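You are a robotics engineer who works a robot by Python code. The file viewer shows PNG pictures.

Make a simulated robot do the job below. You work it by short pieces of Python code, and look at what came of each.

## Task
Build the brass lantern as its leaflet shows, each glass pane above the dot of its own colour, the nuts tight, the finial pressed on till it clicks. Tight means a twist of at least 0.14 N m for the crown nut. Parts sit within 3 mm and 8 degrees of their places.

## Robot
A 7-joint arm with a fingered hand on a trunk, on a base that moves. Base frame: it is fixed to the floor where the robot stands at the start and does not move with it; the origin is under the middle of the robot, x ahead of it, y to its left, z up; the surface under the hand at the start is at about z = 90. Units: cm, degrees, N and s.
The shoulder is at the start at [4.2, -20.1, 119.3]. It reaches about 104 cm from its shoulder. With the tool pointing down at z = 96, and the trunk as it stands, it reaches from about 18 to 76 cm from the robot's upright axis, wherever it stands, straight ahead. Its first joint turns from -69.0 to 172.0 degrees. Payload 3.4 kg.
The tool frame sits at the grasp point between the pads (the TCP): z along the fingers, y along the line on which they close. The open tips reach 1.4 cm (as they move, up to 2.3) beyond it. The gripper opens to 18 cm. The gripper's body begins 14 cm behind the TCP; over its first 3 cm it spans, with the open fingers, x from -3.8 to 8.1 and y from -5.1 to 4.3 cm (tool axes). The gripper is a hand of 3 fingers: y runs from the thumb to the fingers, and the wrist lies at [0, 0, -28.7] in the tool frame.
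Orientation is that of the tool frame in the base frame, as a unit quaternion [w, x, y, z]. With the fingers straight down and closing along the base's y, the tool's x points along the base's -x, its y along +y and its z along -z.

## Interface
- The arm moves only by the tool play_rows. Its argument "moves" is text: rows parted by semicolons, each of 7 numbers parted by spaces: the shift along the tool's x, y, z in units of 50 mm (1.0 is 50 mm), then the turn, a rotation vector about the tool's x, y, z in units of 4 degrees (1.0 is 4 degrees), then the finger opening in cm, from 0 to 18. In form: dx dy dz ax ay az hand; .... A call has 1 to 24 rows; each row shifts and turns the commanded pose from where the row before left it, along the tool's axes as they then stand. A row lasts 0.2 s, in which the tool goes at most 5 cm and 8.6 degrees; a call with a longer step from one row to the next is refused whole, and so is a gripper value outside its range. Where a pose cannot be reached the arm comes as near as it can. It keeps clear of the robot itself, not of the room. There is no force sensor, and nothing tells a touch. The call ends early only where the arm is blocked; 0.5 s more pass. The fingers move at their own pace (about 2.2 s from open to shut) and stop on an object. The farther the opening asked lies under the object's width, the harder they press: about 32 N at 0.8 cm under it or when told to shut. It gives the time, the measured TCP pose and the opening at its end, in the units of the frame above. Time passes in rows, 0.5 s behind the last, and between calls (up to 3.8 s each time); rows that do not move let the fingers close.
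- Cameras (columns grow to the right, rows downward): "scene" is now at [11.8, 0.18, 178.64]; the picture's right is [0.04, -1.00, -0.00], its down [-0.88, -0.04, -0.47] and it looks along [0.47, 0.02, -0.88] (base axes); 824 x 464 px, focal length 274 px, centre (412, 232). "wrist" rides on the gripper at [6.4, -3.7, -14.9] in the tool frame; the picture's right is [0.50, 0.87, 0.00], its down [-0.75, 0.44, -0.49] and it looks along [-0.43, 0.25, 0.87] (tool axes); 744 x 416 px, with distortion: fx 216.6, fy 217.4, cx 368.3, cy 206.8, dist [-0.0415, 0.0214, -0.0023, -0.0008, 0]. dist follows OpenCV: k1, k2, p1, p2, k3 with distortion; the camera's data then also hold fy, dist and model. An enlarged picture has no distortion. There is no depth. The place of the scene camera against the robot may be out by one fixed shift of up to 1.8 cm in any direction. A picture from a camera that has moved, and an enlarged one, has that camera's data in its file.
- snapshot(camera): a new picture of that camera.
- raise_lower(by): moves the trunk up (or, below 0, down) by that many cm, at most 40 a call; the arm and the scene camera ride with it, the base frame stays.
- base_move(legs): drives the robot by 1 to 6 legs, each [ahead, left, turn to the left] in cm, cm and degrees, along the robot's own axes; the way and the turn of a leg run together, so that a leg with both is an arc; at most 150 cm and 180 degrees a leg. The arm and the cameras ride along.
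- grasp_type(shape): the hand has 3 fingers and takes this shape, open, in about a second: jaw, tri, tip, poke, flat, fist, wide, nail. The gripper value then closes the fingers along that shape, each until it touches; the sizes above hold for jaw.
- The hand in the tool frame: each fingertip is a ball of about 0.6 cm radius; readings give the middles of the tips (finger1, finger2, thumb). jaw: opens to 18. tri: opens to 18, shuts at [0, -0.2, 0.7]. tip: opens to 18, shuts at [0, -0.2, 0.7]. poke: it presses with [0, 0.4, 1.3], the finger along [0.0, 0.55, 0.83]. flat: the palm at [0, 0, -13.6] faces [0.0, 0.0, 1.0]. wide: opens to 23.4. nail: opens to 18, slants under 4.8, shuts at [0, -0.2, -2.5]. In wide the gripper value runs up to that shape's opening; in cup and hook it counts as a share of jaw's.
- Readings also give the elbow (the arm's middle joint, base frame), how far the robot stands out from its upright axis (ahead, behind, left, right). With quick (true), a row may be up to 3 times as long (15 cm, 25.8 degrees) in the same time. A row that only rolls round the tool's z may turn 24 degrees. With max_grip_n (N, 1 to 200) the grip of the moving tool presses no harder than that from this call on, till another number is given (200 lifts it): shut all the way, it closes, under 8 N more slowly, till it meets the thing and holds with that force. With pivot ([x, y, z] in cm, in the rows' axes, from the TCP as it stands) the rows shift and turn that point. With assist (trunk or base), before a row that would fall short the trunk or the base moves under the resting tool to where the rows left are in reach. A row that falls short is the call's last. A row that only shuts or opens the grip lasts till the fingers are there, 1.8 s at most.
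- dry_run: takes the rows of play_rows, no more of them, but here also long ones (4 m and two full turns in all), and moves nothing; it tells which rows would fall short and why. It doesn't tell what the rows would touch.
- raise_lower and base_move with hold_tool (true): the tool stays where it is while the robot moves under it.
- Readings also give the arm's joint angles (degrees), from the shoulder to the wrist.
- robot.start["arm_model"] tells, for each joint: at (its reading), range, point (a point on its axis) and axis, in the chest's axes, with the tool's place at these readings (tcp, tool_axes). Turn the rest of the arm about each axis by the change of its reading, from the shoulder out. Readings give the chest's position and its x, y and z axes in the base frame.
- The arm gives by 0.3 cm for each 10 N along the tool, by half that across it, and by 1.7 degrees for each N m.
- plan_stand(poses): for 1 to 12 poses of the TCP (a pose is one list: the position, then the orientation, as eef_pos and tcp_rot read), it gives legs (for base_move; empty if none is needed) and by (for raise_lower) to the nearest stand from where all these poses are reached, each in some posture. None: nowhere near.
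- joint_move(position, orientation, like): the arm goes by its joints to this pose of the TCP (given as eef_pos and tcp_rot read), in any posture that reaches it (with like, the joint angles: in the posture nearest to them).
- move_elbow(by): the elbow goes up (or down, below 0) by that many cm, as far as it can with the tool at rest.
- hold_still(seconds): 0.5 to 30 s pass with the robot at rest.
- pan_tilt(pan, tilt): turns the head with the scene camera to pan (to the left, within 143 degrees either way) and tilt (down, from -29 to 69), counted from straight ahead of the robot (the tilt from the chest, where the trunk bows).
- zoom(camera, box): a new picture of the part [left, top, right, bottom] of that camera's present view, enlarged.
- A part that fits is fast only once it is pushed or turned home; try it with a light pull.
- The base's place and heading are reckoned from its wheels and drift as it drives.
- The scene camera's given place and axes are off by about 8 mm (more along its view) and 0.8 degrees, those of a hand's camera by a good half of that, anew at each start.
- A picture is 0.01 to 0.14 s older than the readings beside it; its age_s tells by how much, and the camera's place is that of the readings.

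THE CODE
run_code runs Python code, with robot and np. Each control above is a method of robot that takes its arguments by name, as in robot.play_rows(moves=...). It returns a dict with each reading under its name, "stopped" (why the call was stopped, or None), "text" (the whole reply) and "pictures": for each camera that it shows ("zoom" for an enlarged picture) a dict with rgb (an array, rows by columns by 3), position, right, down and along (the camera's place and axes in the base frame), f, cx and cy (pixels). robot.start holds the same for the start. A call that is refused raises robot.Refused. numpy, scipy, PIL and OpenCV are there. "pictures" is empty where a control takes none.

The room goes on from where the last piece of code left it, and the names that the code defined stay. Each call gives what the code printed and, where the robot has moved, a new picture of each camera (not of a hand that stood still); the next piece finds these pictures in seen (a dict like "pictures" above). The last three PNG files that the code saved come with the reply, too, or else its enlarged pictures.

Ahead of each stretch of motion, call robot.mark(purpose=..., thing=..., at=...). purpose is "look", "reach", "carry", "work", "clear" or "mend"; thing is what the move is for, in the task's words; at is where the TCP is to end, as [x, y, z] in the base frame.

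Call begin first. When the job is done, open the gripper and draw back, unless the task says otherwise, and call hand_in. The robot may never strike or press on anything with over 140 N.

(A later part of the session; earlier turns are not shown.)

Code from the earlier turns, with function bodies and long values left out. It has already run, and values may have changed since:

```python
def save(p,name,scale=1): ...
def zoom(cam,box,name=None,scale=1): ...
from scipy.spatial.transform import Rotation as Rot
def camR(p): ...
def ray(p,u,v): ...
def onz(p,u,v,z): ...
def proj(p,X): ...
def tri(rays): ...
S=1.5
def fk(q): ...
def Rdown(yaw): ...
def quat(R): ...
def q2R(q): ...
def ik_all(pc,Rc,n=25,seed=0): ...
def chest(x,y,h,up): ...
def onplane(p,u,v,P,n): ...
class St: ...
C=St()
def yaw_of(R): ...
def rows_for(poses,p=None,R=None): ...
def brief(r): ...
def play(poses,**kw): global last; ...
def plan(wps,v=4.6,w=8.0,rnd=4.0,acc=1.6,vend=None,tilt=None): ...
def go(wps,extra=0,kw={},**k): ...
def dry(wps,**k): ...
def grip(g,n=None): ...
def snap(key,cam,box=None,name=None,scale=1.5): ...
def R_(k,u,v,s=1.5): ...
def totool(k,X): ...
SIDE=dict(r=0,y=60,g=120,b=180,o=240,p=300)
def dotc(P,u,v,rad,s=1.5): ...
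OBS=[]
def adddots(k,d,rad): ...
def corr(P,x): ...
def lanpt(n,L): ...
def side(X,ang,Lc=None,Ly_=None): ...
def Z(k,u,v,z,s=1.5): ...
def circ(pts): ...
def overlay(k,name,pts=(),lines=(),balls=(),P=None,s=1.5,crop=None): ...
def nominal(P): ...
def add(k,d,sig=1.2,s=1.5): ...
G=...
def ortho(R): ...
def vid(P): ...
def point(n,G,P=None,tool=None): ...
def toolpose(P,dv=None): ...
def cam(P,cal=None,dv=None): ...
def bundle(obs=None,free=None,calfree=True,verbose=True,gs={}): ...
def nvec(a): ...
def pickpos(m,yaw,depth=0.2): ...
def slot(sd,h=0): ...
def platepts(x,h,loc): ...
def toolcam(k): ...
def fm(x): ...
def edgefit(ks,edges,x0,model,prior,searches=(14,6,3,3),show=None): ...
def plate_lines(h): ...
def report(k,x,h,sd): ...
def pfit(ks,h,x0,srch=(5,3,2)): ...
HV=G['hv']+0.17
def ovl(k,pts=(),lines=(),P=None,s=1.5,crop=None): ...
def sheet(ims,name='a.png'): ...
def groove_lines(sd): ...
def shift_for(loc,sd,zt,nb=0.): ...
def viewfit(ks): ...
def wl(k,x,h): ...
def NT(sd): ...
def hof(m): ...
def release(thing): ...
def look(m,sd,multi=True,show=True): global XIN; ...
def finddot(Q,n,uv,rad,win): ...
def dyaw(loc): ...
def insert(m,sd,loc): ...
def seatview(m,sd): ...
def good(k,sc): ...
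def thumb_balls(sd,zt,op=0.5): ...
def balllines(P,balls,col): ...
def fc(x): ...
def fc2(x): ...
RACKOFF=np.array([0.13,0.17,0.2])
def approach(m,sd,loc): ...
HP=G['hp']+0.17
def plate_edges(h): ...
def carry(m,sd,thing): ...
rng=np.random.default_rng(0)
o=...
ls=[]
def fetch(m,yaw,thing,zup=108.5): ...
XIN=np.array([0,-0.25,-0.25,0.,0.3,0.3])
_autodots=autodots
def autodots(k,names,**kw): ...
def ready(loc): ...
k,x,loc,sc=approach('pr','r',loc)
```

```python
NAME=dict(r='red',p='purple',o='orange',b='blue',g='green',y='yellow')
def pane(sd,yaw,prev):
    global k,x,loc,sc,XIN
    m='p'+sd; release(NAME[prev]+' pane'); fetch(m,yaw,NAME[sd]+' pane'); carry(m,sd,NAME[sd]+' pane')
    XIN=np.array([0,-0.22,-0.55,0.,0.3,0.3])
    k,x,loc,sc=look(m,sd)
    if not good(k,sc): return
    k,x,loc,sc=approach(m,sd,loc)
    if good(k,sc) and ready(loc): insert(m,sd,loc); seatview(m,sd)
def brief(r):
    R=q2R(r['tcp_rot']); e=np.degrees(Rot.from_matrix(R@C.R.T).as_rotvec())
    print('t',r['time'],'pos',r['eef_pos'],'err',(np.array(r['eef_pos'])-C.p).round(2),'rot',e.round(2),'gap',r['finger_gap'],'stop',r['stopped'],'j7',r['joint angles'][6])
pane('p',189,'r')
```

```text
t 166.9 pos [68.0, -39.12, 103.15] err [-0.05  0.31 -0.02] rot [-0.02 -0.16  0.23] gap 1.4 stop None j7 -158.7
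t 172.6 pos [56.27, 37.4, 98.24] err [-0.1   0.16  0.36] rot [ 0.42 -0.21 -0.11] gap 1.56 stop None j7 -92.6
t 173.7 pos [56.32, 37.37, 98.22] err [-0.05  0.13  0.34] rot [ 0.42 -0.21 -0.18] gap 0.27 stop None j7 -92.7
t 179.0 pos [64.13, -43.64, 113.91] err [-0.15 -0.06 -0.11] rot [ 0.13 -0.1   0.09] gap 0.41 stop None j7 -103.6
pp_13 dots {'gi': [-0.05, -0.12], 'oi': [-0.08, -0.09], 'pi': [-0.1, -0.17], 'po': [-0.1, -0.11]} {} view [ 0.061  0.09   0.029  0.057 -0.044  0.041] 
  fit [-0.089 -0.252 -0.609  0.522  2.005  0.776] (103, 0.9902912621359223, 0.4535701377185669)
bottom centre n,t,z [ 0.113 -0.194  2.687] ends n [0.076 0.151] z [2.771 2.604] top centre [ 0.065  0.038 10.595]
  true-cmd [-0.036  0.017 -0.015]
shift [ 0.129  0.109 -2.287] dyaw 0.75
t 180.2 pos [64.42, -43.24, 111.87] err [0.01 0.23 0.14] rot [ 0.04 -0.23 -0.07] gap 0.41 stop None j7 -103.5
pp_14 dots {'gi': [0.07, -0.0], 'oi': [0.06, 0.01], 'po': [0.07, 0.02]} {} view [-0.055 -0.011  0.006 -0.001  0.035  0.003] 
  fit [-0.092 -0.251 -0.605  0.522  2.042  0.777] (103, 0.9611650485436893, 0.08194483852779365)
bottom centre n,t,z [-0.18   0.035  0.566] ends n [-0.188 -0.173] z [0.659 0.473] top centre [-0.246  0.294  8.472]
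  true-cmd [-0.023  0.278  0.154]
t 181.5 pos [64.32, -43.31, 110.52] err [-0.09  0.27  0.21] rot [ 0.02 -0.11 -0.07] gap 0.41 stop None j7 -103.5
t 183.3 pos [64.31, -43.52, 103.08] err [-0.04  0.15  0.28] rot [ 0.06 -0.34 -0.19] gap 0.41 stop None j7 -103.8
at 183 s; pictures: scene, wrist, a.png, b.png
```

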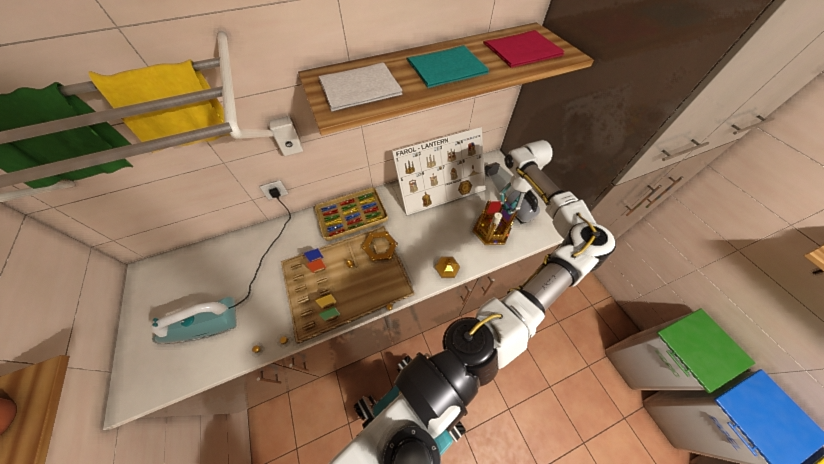

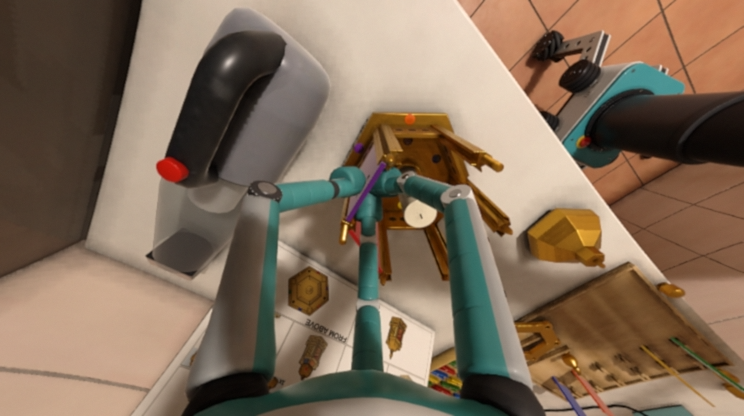

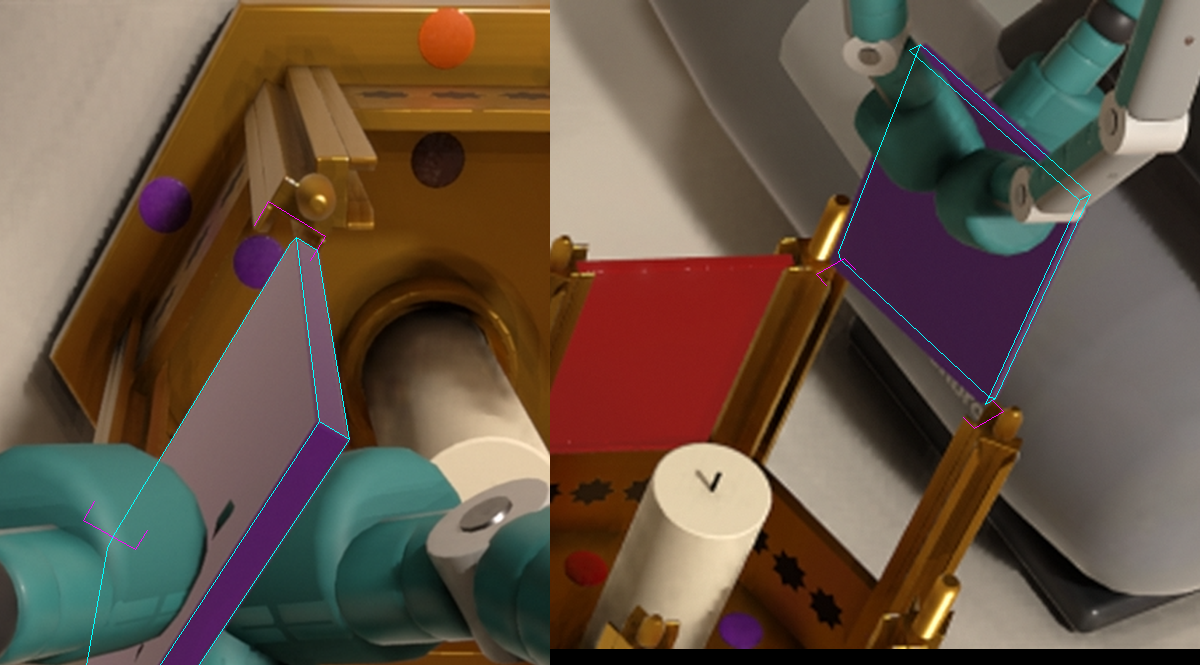

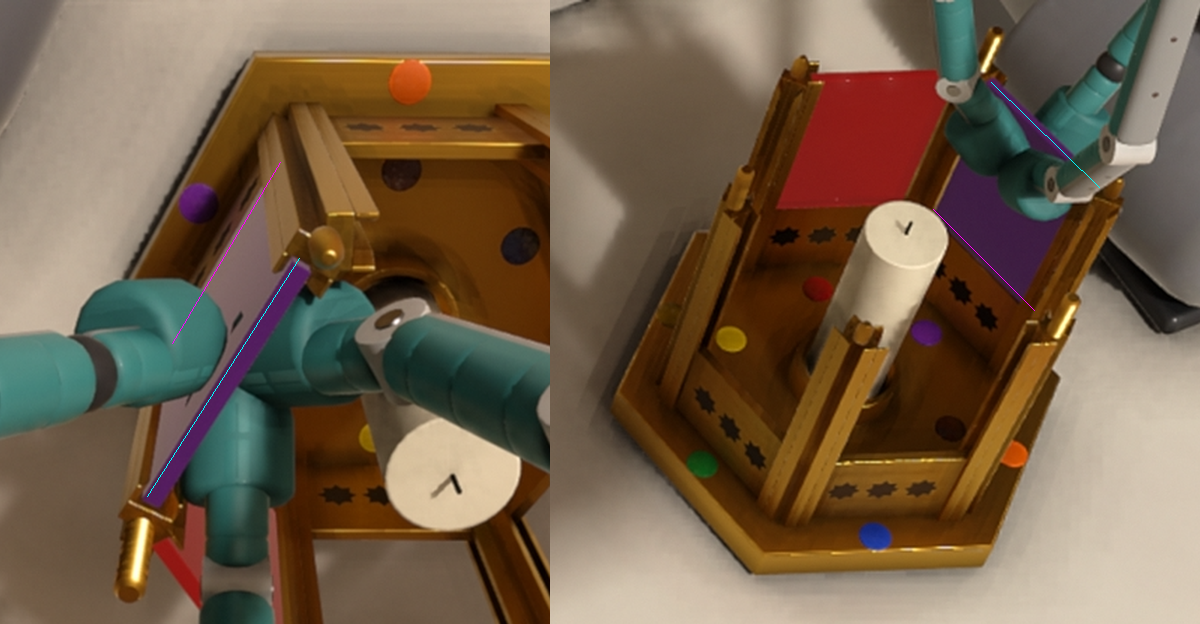

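```python
pane('o',189,'p')
```

```text
t 184.8 pos [64.24, -43.45, 102.99] err [-0.11  0.22  0.09] rot [ 0.04 -0.23 -0.07] gap 1.69 stop None j7 -103.7
t 190.6 pos [61.6, 38.12, 98.13] err [0.1  0.04 0.25] rot [ 0.07  0.09 -0.28] gap 1.77 stop None j7 -100.2
t 191.9 pos [61.64, 38.12, 98.11] err [0.14 0.04 0.23] rot [ 0.07  0.09 -0.28] gap 0.59 stop None j7 -100.3
t 197.3 pos [58.73, -42.35, 114.14] err [-0.05  0.05  0.12] rot [-0.19 -0.17  0.05] gap 0.66 stop None j7 -38.3
po_15 dots {'yi': [0.12, -0.04], 'gi': [0.13, -0.06], 'bo': [0.13, -0.06], 'oo': [0.16, -0.04]} {} view [-0.108  0.037  0.     0.031  0.066 -0.016] 
  fit [-0.041 -0.333 -0.596  1.252 -0.755  1.95 ] (104, 1.0, 0.21931510599542905)
bottom centre n,t,z [0.353 0.126 2.784] ends n [0.257 0.449] z [2.735 2.834] top centre [ 0.18  -0.005 10.692]
  true-cmd [-0.108  0.048  0.095]
shift [ 0.064  0.312 -2.296] dyaw 1.93
t 198.6 pos [58.82, -42.0, 111.84] err [-0.03  0.08  0.12] rot [-0.04 -0.11 -0.28] gap 0.66 stop None j7 -39.5
po_16 dots {'yi': [0.02, 0.18], 'gi': [0.08, 0.08], 'bo': [0.07, 0.09], 'oo': [0.09, 0.1]} {'oi': [0.01, -0.02]} view [-0.06  -0.088  0.006 -0.043  0.03  -0.076] 
  fit [-0.042 -0.336 -0.602  1.234 -0.759  2.05 ] (104, 1.0, 0.18165399181704273)
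bottom centre n,t,z [0.084 0.053 0.503] ends n [0.062 0.107] z [0.458 0.547] top centre [-0.08  -0.069  8.411]
  true-cmd [-0.052 -0.021  0.103]
t 199.7 pos [58.69, -41.94, 110.24] err [-0.16  0.08 -0.13] rot [-0.04 -0.11 -0.28] gap 0.66 stop None j7 -39.4
t 201.6 pos [58.69, -42.17, 103.08] err [-0.14 -0.07  0.23] rot [-0.19 -0.18 -0.28] gap 0.68 stop None j7 -39.4
at 202 s; pictures: scene, wrist, a.png, b.png
```

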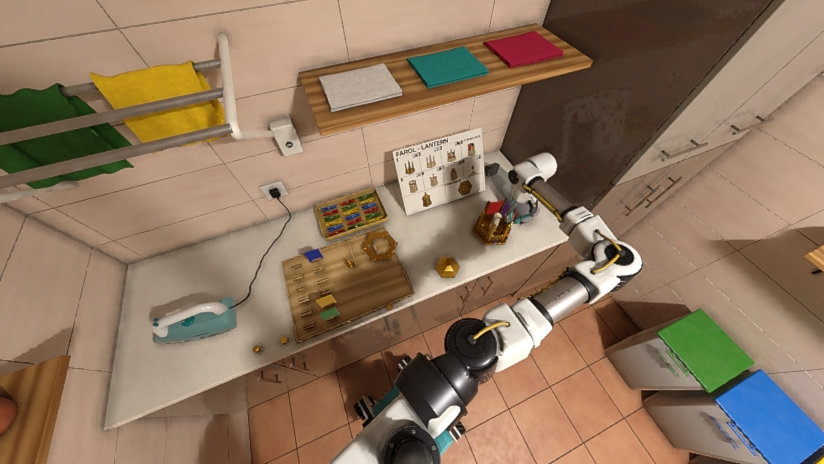

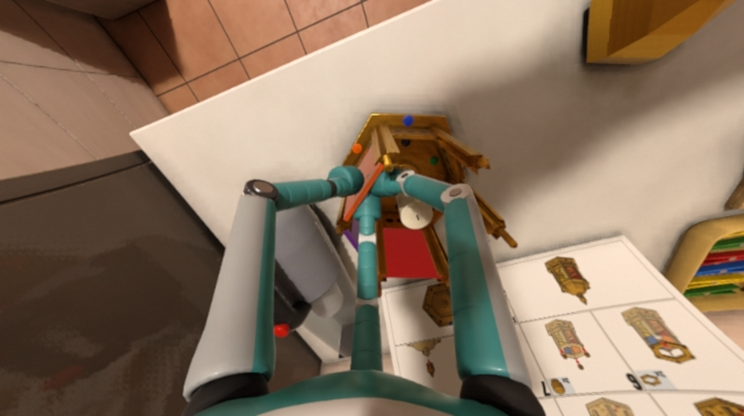

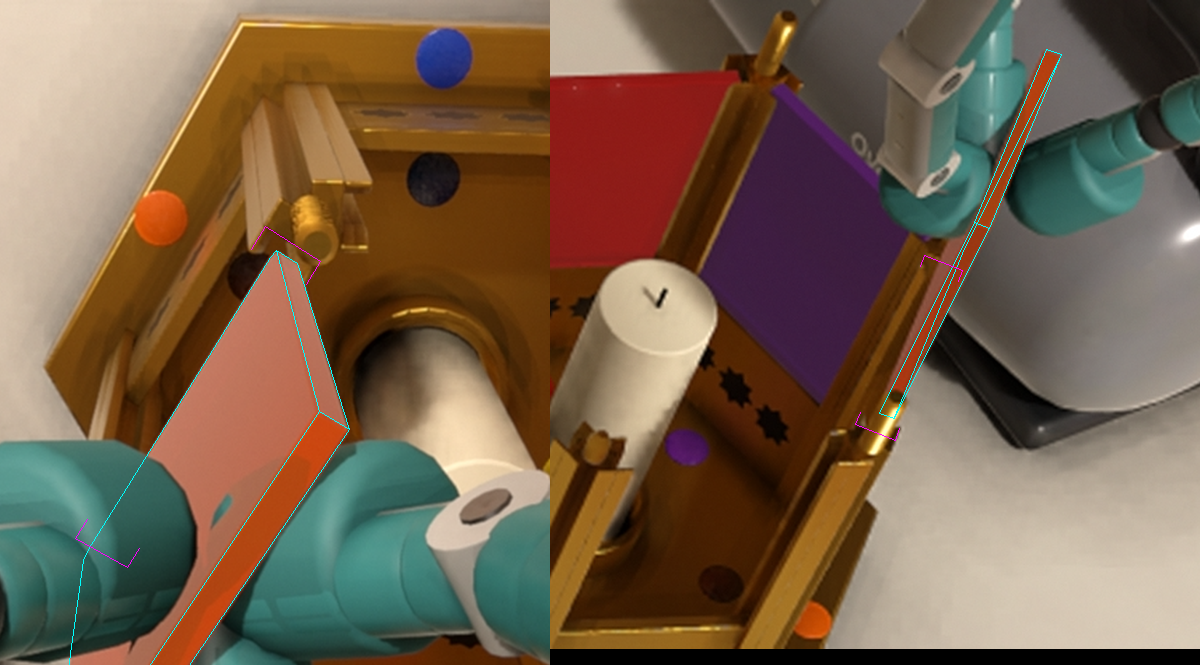

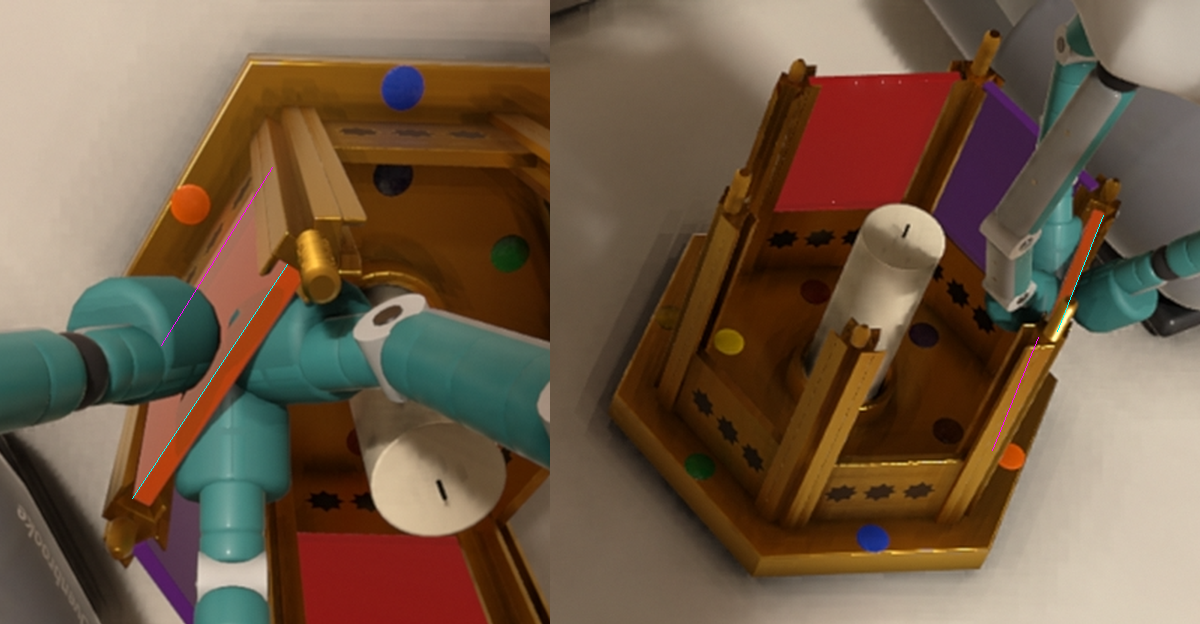

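```python
pane('b',9,'o')
```

```text
t 203.2 pos [58.8, -42.0, 102.84] err [-0.03  0.1  -0.11] rot [-0.04 -0.11 -0.28] gap 1.38 stop None j7 -39.4
t 208.5 pos [67.13, 39.14, 98.21] err [-0.04  0.18  0.33] rot [ 0.34 -0.14 -0.01] gap 1.58 stop None j7 69.2
t 209.5 pos [67.12, 39.13, 98.17] err [-0.05  0.17  0.29] rot [ 0.34 -0.14 -0.01] gap 0.42 stop None j7 69.2
t 214.8 pos [56.84, -37.05, 114.13] err [-0.22 -0.01  0.11] rot [-0.2  -0.31  0.06] gap 0.43 stop None j7 30.8
pb_17 dots {'gi': [0.04, -0.02], 'go': [0.03, 0.0], 'bo': [0.03, -0.02]} {'go': [-0.0, -0.0]} view [-0.021  0.005 -0.013  0.003  0.016 -0.002] 
  fit [ 0.024 -0.228 -0.593 -0.157 -0.212  0.166] (104, 1.0, 0.17366280496720893)
bottom centre n,t,z [0.026 0.144 2.756] ends n [0.02  0.031] z [2.738 2.775] top centre [ 0.088  0.092 10.667]
  true-cmd [-0.14  -0.002  0.074]
shift [-0.048  0.062 -2.285] dyaw 0.11
t 216.0 pos [57.07, -36.72, 111.79] err [0.06 0.26 0.06] rot [-0.18 -0.14 -0.06] gap 0.43 stop None j7 31.2
pb_18 dots {'yi': [0.01, 0.11], 'gi': [0.04, 0.09], 'go': [0.03, 0.09], 'bo': [0.05, 0.1]} {'go': [-0.01, -0.01], 'oi': [-0.01, -0.02]} view [-0.034 -0.074  0.034 -0.042  0.012 -0.014] 
  fit [ 0.022 -0.226 -0.592 -0.109 -0.148  0.18 ] (104, 1.0, 0.15235824990906477)
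bottom centre n,t,z [ 0.02  -0.133  0.42 ] ends n [0.013 0.027] z [0.402 0.439] top centre [ 0.067 -0.184  8.331]
  true-cmd [-0.014  0.202  0.025]
t 217.1 pos [56.82, -37.03, 110.61] err [-0.18  0.06  0.15] rot [-0.2  -0.31 -0.06] gap 0.43 stop None j7 30.8
t 219.1 pos [56.93, -36.91, 103.27] err [-0.12  0.21  0.32] rot [-0.12 -0.39 -0.15] gap 0.42 stop None j7 31.0
at 219 s; pictures: scene, wrist, a.png, b.png
```

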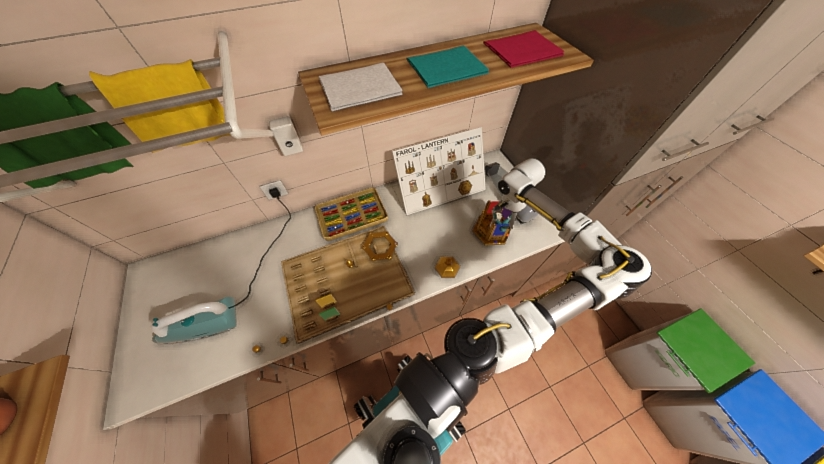

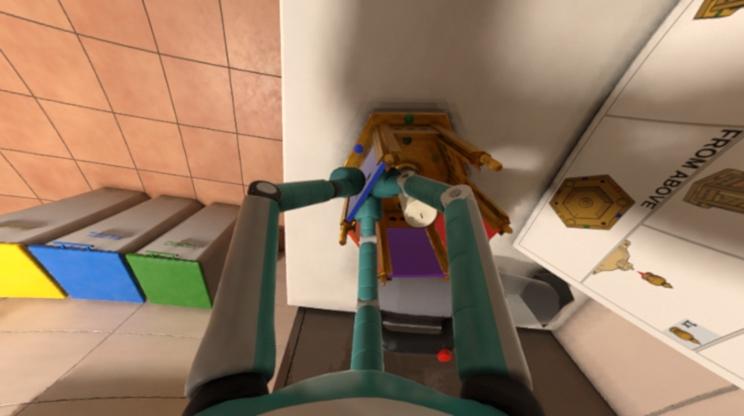

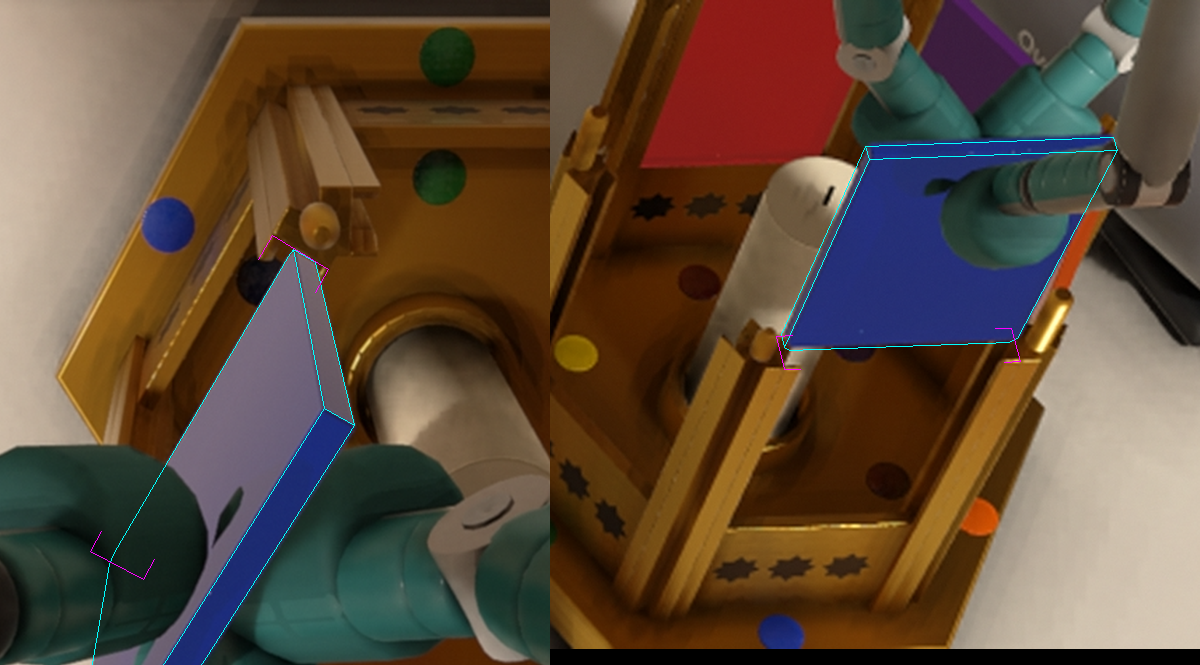

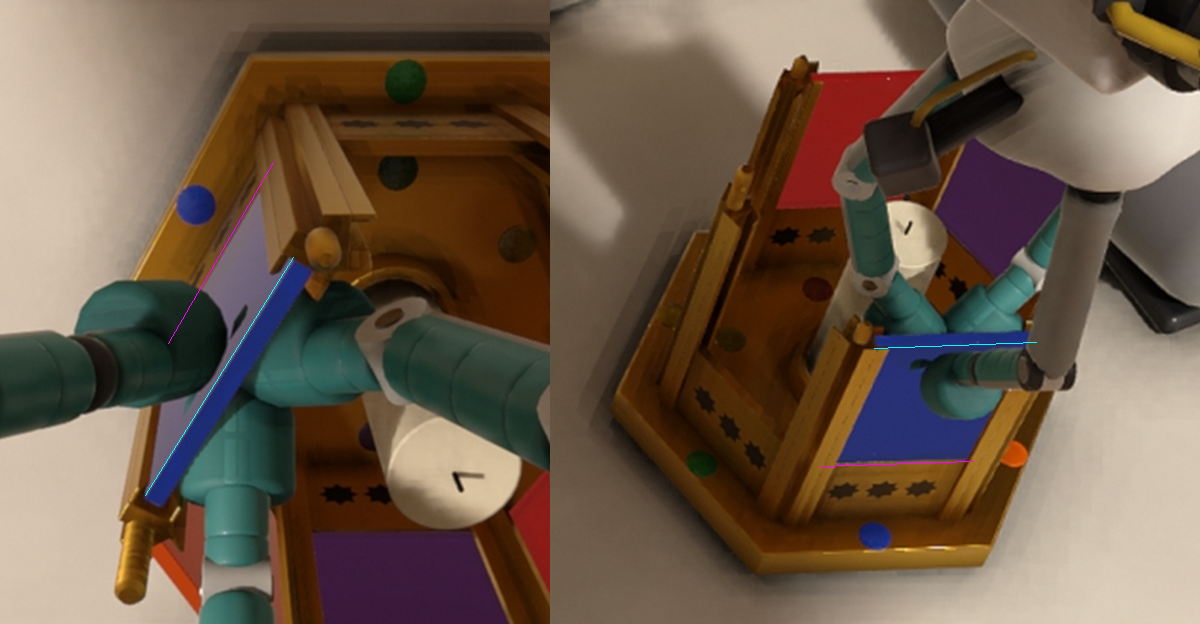

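```python
pane('g',9,'b')
```

```text
t 220.9 pos [56.92, -37.03, 103.14] err [-0.13  0.09  0.09] rot [-0.2  -0.31 -0.15] gap 1.49 stop None j7 30.9
t 225.9 pos [41.63, 35.15, 97.98] err [0.14 0.24 0.1 ] rot [ 0.25 -0.06 -0.32] gap 1.62 stop None j7 110.8
t 227.7 pos [41.57, 34.96, 97.86] err [ 0.08  0.05 -0.02] rot [ 0.25 -0.06 -0.15] gap 0.33 stop None j7 110.8
t 232.3 pos [60.61, -32.88, 114.14] err [-0.22 -0.01  0.12] rot [ 0.15 -0.21 -0.25] gap 0.34 stop None j7 96.0
pg_19 dots {'ri': [-0.12, -0.0], 'go': [-0.13, 0.03]} {} view [ 0.093 -0.012 -0.014 -0.005 -0.057  0.018] 
  fit [-0.002 -0.171 -0.765  0.861  0.336  0.937] (103, 1.0, 0.2267492052800797)
bottom centre n,t,z [0.069 0.086 3.01 ] ends n [0.014 0.124] z [3.038 2.982] top centre [-0.047  0.166 10.919]
  true-cmd [-0.173  0.071  0.154]
NOT GOOD 103.0 2
at 232 s; pictures: scene, wrist, a.png
```

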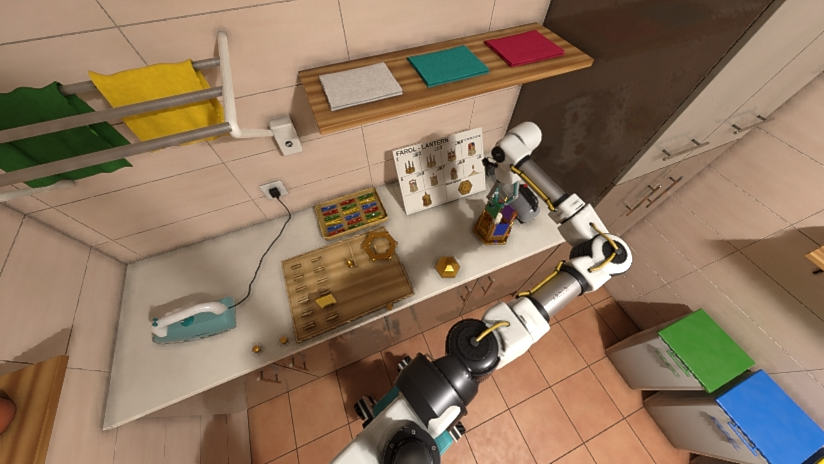

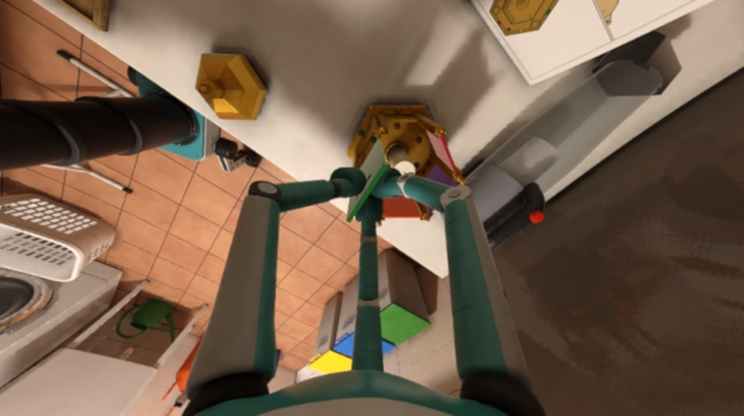

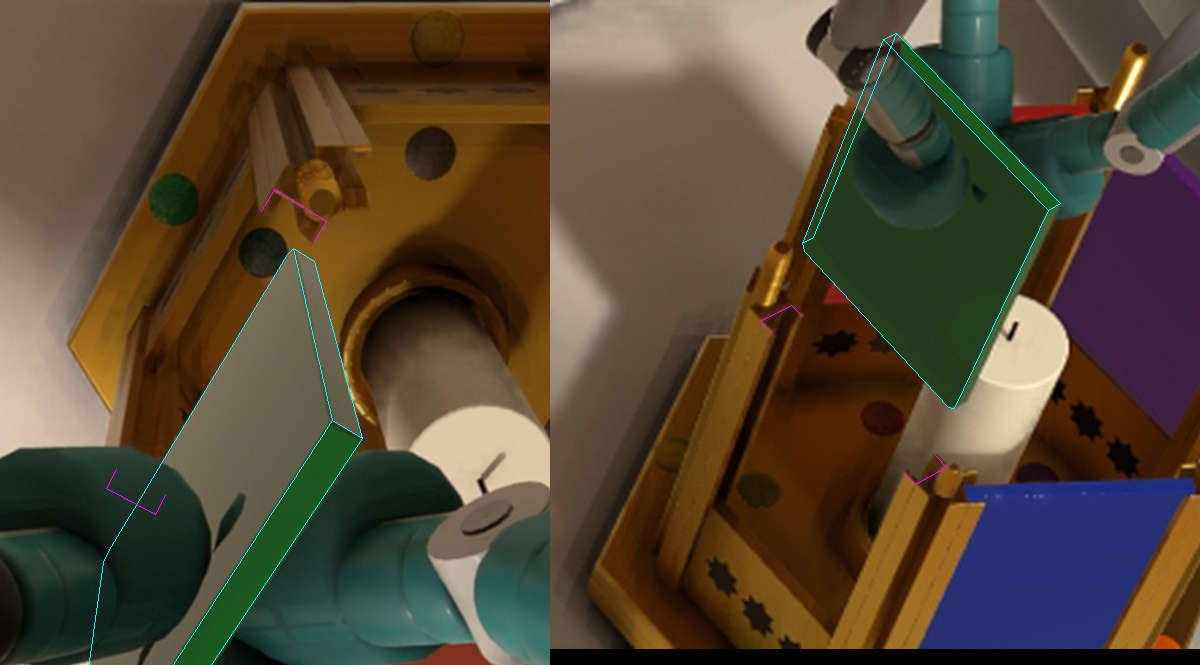

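```python
def good(k,sc):
    nd=len([o for o in OBS if o[0]==k+'w']); ok=sc>=88 and nd>=2
    if not ok: print('NOT GOOD',sc,nd)
    return ok
k,x,loc,sc=approach('pg','g',loc)
if good(k,sc) and ready(loc): insert('pg','g',loc); seatview('pg','g')
```

```text
shift [-0.027 -0.054 -2.475] dyaw 1.1
t 233.6 pos [60.7, -32.92, 111.55] err [-0.1   0.01  0.01] rot [ 0.02 -0.11 -0.2 ] gap 0.34 stop None j7 94.9
pg_20 dots {'ri': [-0.0, 0.01], 'go': [0.01, -0.0]} {'go': [-0.0, -0.0]} view [-0.004  0.     0.009 -0.001  0.002  0.005] 
  fit [ 0.01  -0.162 -0.784  0.959  0.283  1.117] (103, 0.970873786407767, 0.38135052695917016)
bottom centre n,t,z [0.018 0.094 0.406] ends n [0.006 0.029] z [0.422 0.39 ] top centre [-0.108  0.139  8.315]
  true-cmd [-0.115  0.08   0.005]
t 234.8 pos [60.68, -32.93, 110.37] err [-0.2  -0.01  0.08] rot [ 0.04 -0.23 -0.2 ] gap 0.34 stop None j7 94.7
t 236.6 pos [60.92, -32.8, 102.89] err [0.05 0.05 0.12] rot [-0.08 -0.24 -0.2 ] gap 0.37 stop None j7 94.9
at 237 s; pictures: scene, wrist, a.png, b.png
```

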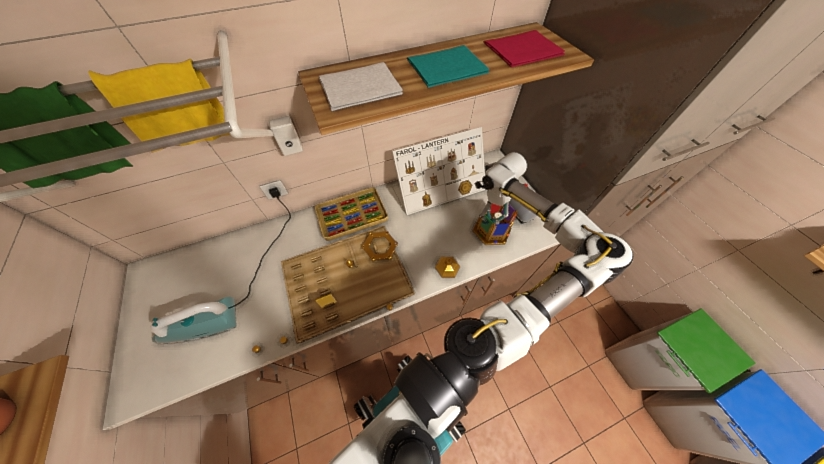

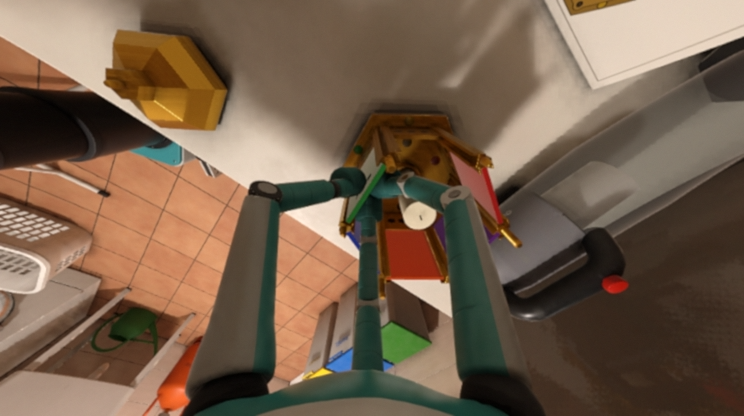

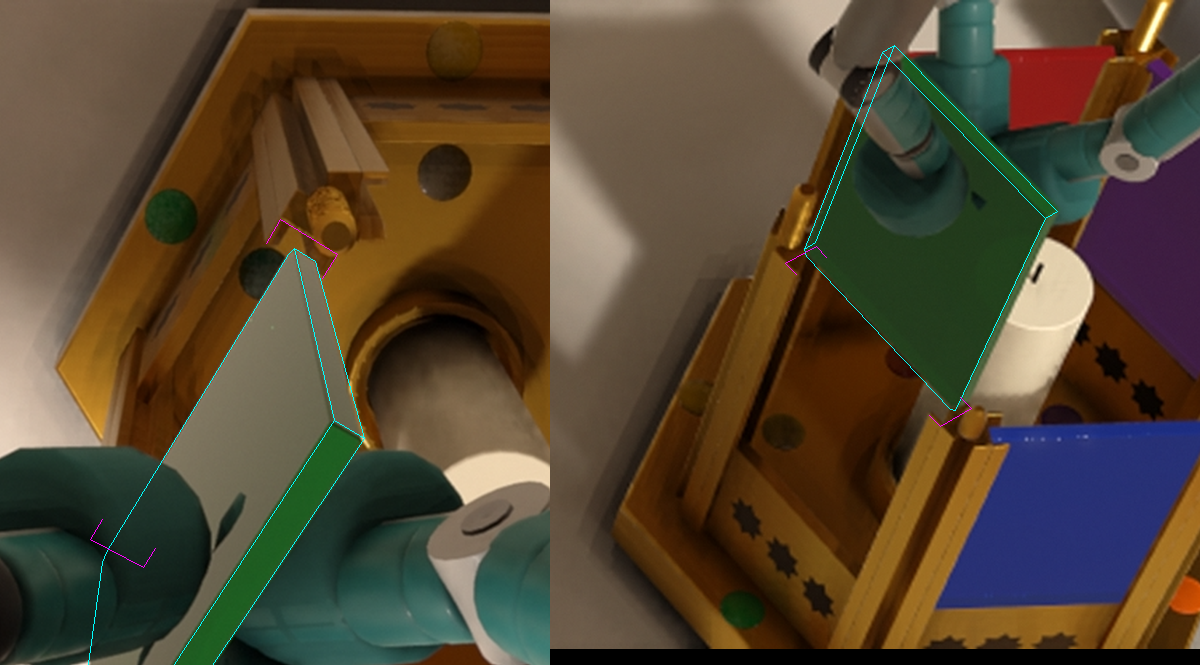

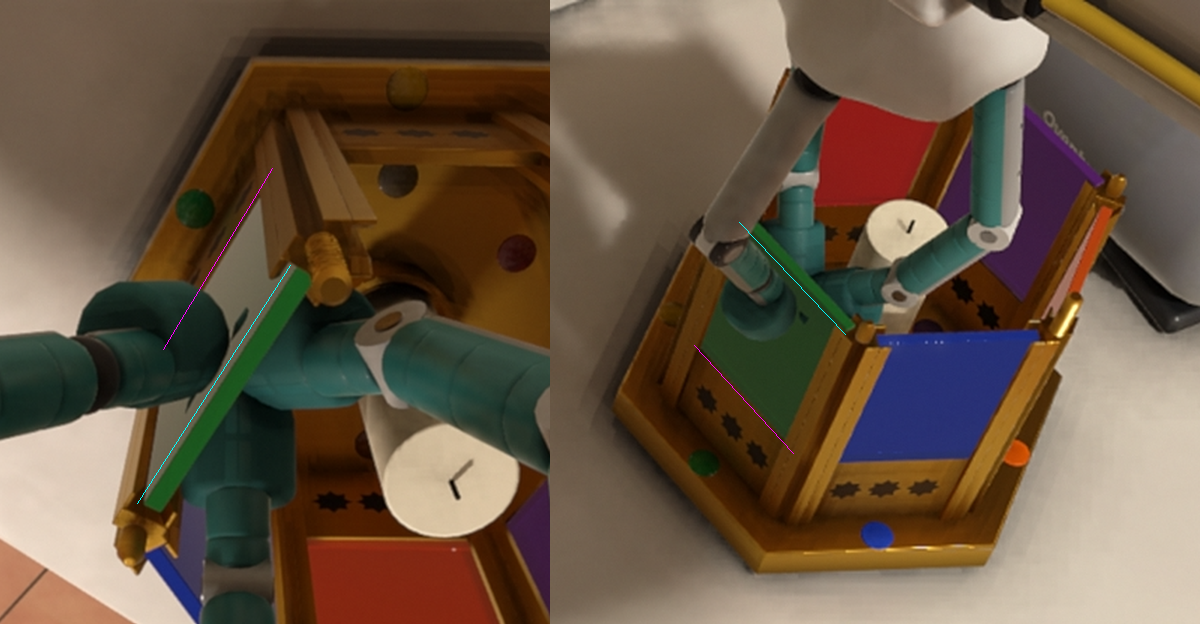

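```python
snap('domeA','wrist',[85,15,245,140])
pane('y',9,'g')
```

```text
t 238.1 pos [60.76, -32.87, 102.9] err [-0.11 -0.02  0.03] rot [ 0.04 -0.23 -0.2 ] gap 1.53 stop None j7 94.8
t 242.7 pos [46.66, 35.98, 98.06] err [0.02 0.26 0.18] rot [ 0.41 -0.05 -0.24] gap 1.51 stop None j7 102.8
t 243.7 pos [46.64, 35.98, 98.05] err [0.   0.26 0.17] rot [ 0.41 -0.05 -0.24] gap 0.61 stop None j7 102.9
t 249.4 pos [66.2, -34.09, 114.05] err [-0.13 -0.03  0.03] rot [-0.06 -0.47  0.05] gap 0.62 stop None j7 150.7
py_21 dots {'ro': [0.01, 0.0], 'oi': [-0.03, 0.01]} {} view [-0.    -0.007 -0.017 -0.001 -0.005  0.008] 
  fit [-0.06  -0.326 -0.69  -0.616  0.475  1.47 ] (104, 1.0, 0.09127510679498785)
bottom centre n,t,z [-0.089  0.029  2.799] ends n [-0.155 -0.022] z [2.838 2.76 ] top centre [-0.035  0.136 10.709]
  true-cmd [-0.135  0.059  0.017]
shift [-0.019  0.021 -2.373] dyaw 1.34
t 250.6 pos [66.27, -33.87, 111.79] err [-0.04  0.17  0.15] rot [ 0.03 -0.25 -0.16] gap 0.62 stop None j7 149.8
py_22 dots {} {} view None 
  fit [-0.051 -0.327 -0.703 -0.592  0.483  1.497] (104, 0.9807692307692307, 0.07726105830293822)
bottom centre n,t,z [0.075 0.087 0.589] ends n [0.057 0.093] z [0.622 0.557] top centre [0.141 0.176 8.499]
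  true-cmd [-0.033  0.196  0.169]
NOT GOOD 102.0 0
at 251 s; pictures: scene, wrist, a.png
```

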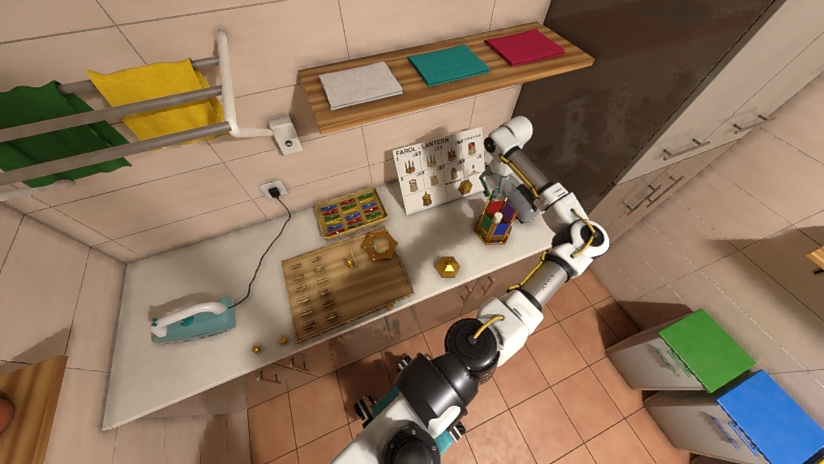

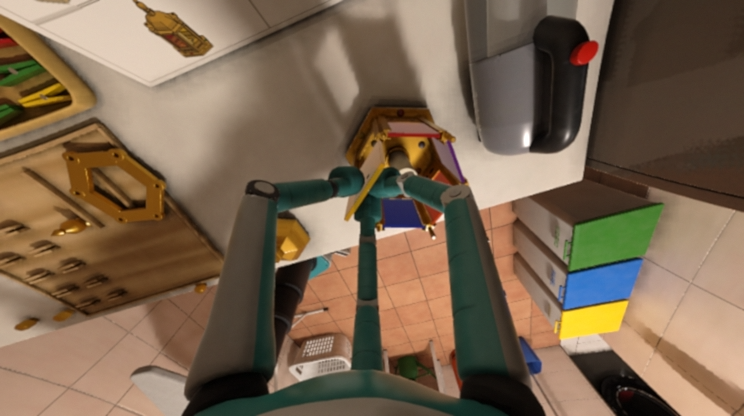

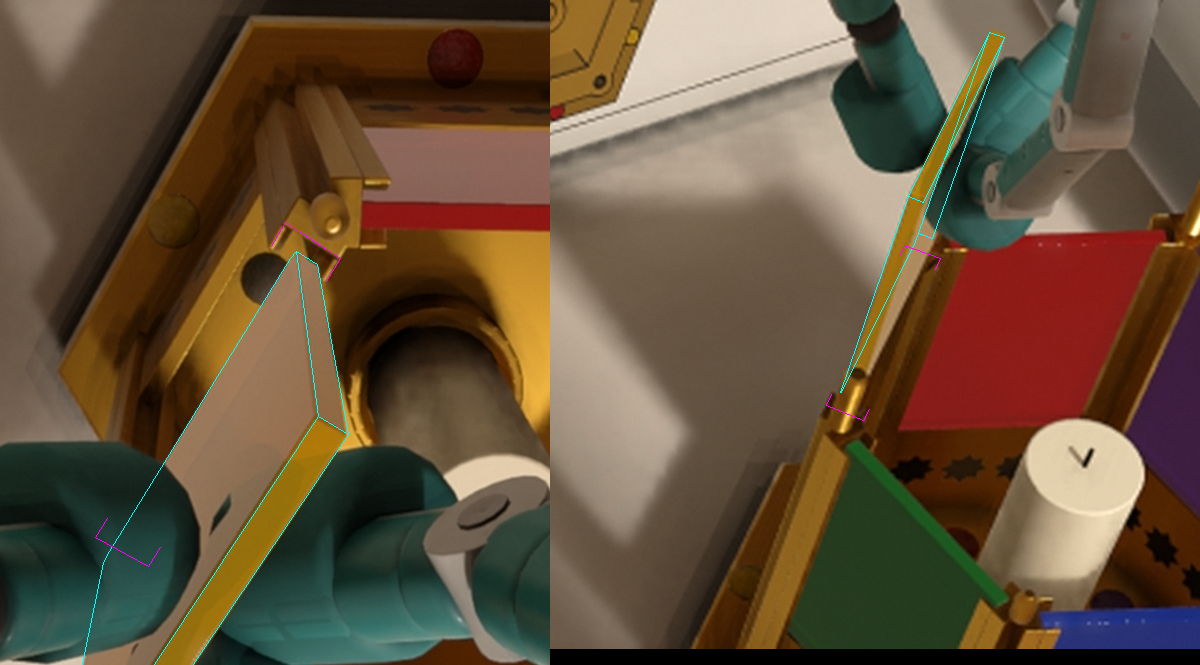

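```python
def sh(u,v): return ((u+250)*1.5/1.6,v*1.5/1.6)
add(k+'a',{'K:30':sh(334,225),'ro':sh(455,58),'yo':sh(173,221),'P:r:+:o:e:t':sh(390,178),'P:r:+:i:e:t':sh(386,248)},1.0)
viewfit([k+'a']); x=pfit([k+'a',k+'b'],HP,x)[0]; Wp,loc=report(k+'a',x,HP,'y')
snap('ringA','wrist',[40,120,190,240])
if ready(loc): insert('py','y',loc); seatview('py','y')
snap('ringB','wrist',[0,130,170,290],'a.png')
snap('ringS','scene',[345,220,410,275],'c.png')
```

```text
bottom centre n,t,z [0.057 0.057 0.594] ends n [0.038 0.076] z [0.625 0.562] top centre [0.135 0.145 8.503]
t 251.9 pos [66.07, -33.96, 110.27] err [-0.25  0.13  0.07] rot [ 0.13 -0.29 -0.16] gap 0.61 stop None j7 149.8
t 254.1 pos [66.26, -34.01, 103.0] err [-0.03  0.16  0.32] rot [-0.05 -0.47 -0.16] gap 0.65 stop None j7 149.9
at 254 s; pictures: scene, wrist, b.png, a.png, c.png
```

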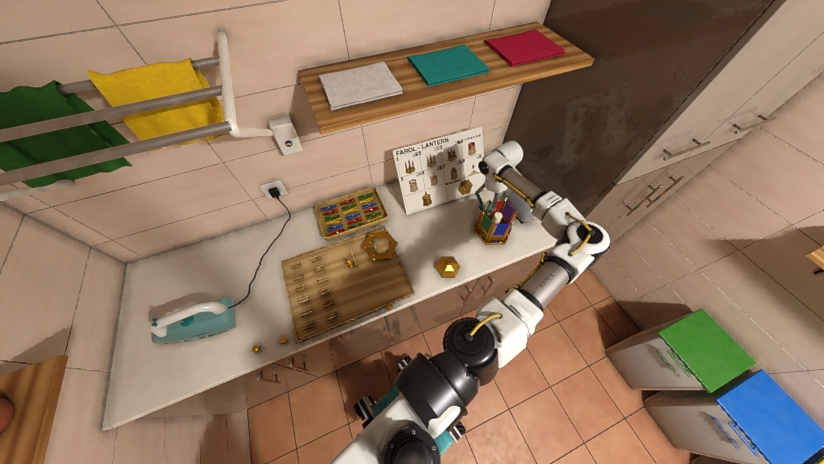

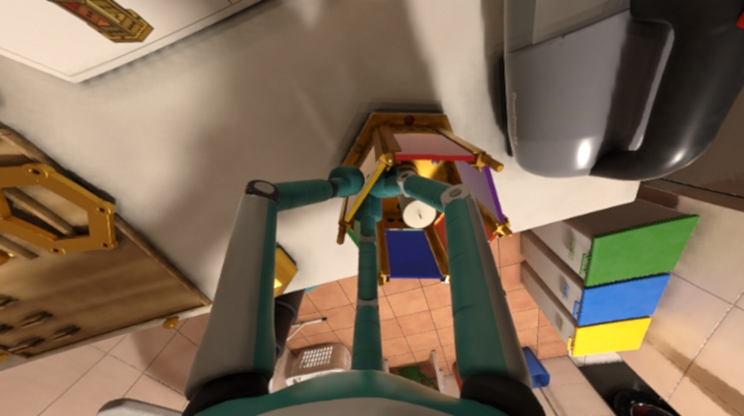

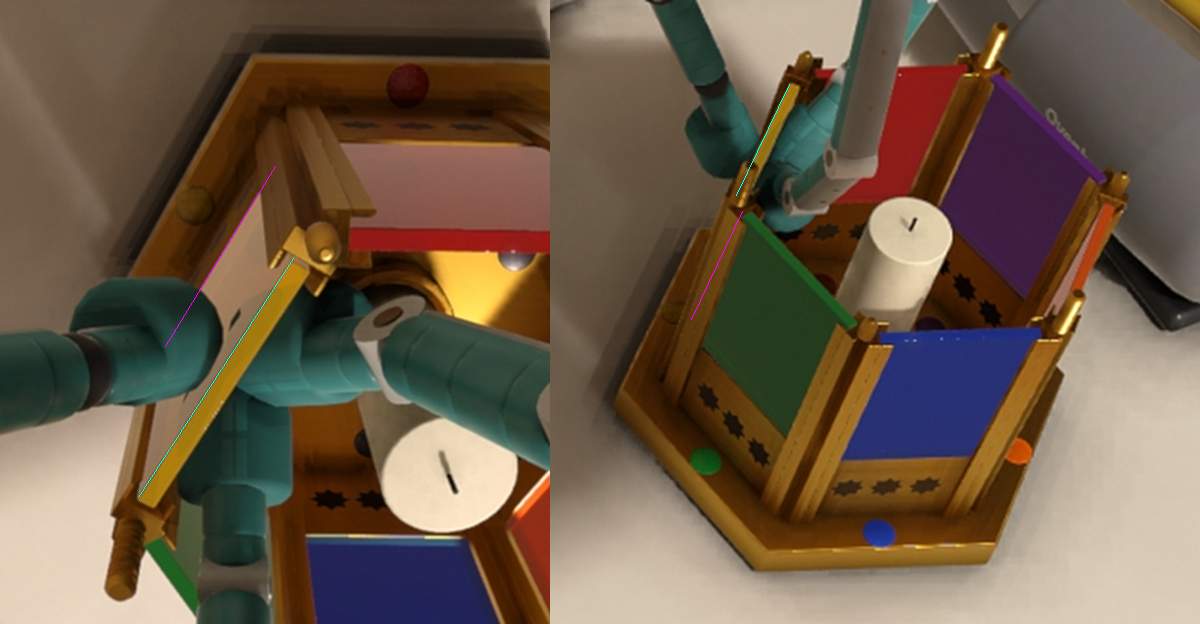

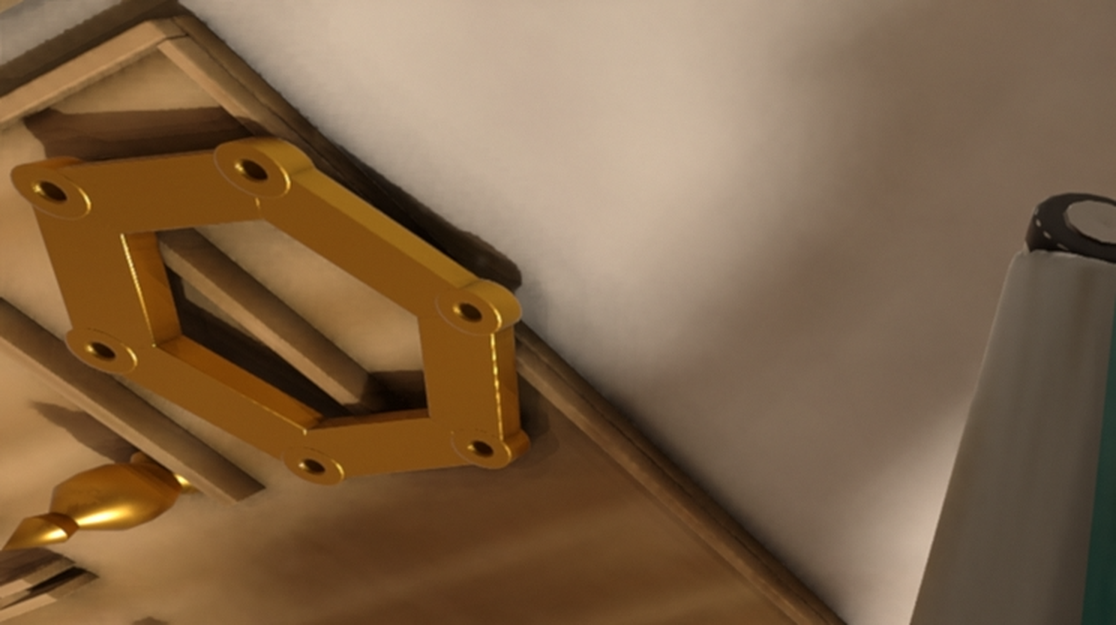

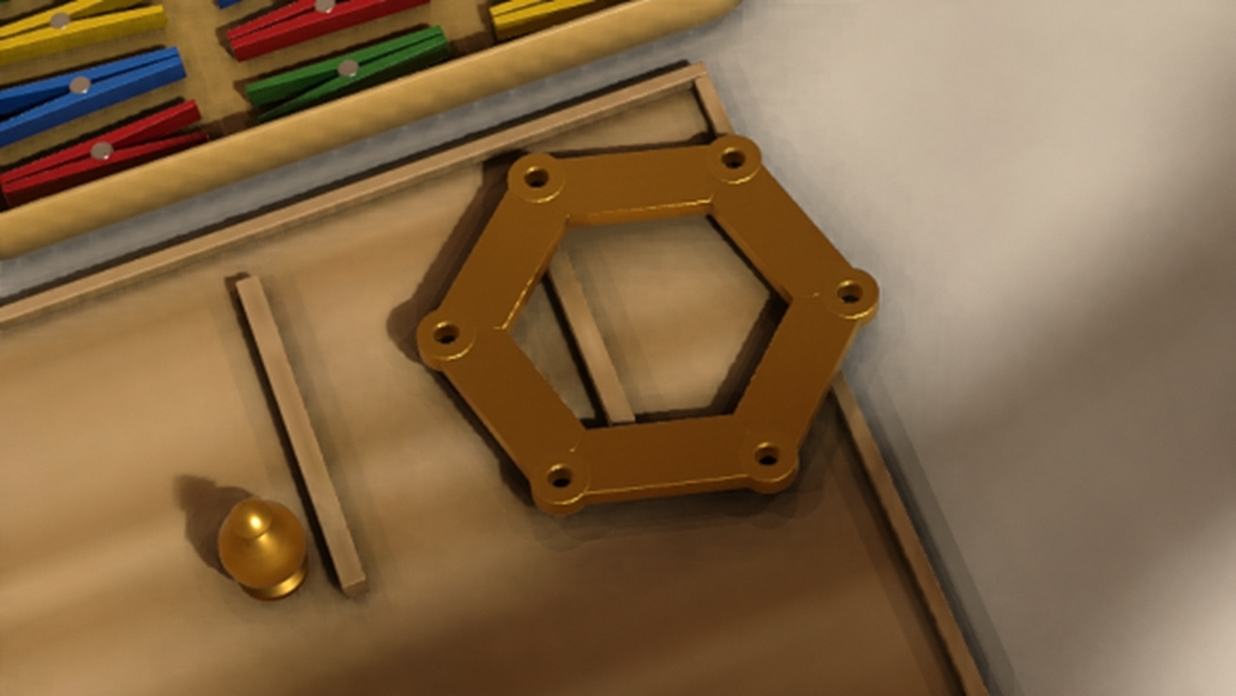

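```python
HS=dict(A=(536,178),B=(733,159),C=(849,292),D=(767,455),E=(560,476),F=(446,333)); HW=dict(A=(51,190),B=(254,170),C=(468,312),D=(481,448),E=(313,465),F=(100,350))
Hs={}
for n in HS:
    X,e=tri([ray(cam('ringS'),HS[n][0]/S,HS[n][1]/S),ray(cam('ringB'),HW[n][0]/S,HW[n][1]/S)]); Hs[n]=X; print(n,X,e)
Hm=np.array(list(Hs.values())); c=Hm.mean(0); nrm=np.linalg.svd(Hm-c)[2][2]; print(c,nrm,[(round(np.linalg.norm(h_-c),2),round(np.degrees(np.arctan2(*(h_-c)[1::-1])),1)) for h_ in Hm])
print('finial tip',tri([ray(cam('ringS'),252/S,507/S),ray(cam('ringB'),3/S,548/S)]))
print('boss side',tri([ray(cam('ringS'),700/S,68/S),ray(cam('ringB'),168/S,25/S)]))
```

```text
A [72.795 14.813 92.338] [0.04, 0.04]
B [72.071  8.029 91.985] [0.05, 0.05]
C [65.874  5.262 91.935] [0.05, 0.05]
D [60.362  9.248 92.172] [0.03, 0.03]
E [61.091 15.987 92.524] [0.05, 0.05]
F [67.28  18.77  92.658] [0.04, 0.04]
[66.579 12.018 92.269] [-0.01   0.054 -0.998] [(np.float64(6.82), np.float64(24.2)), (np.float64(6.79), np.float64(-36.0)), (np.float64(6.8), np.float64(-96.0)), (np.float64(6.81), np.float64(-156.0)), (np.float64(6.78), np.float64(144.1)), (np.float64(6.8), np.float64(84.1))]
finial tip (array([61.117, 25.618, 95.265]), [0.09, 0.09])
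boss side (array([76.802,  8.335, 90.811]), [0.13, 0.13])
at 254 s; pictures: none, as the robot has not moved
```

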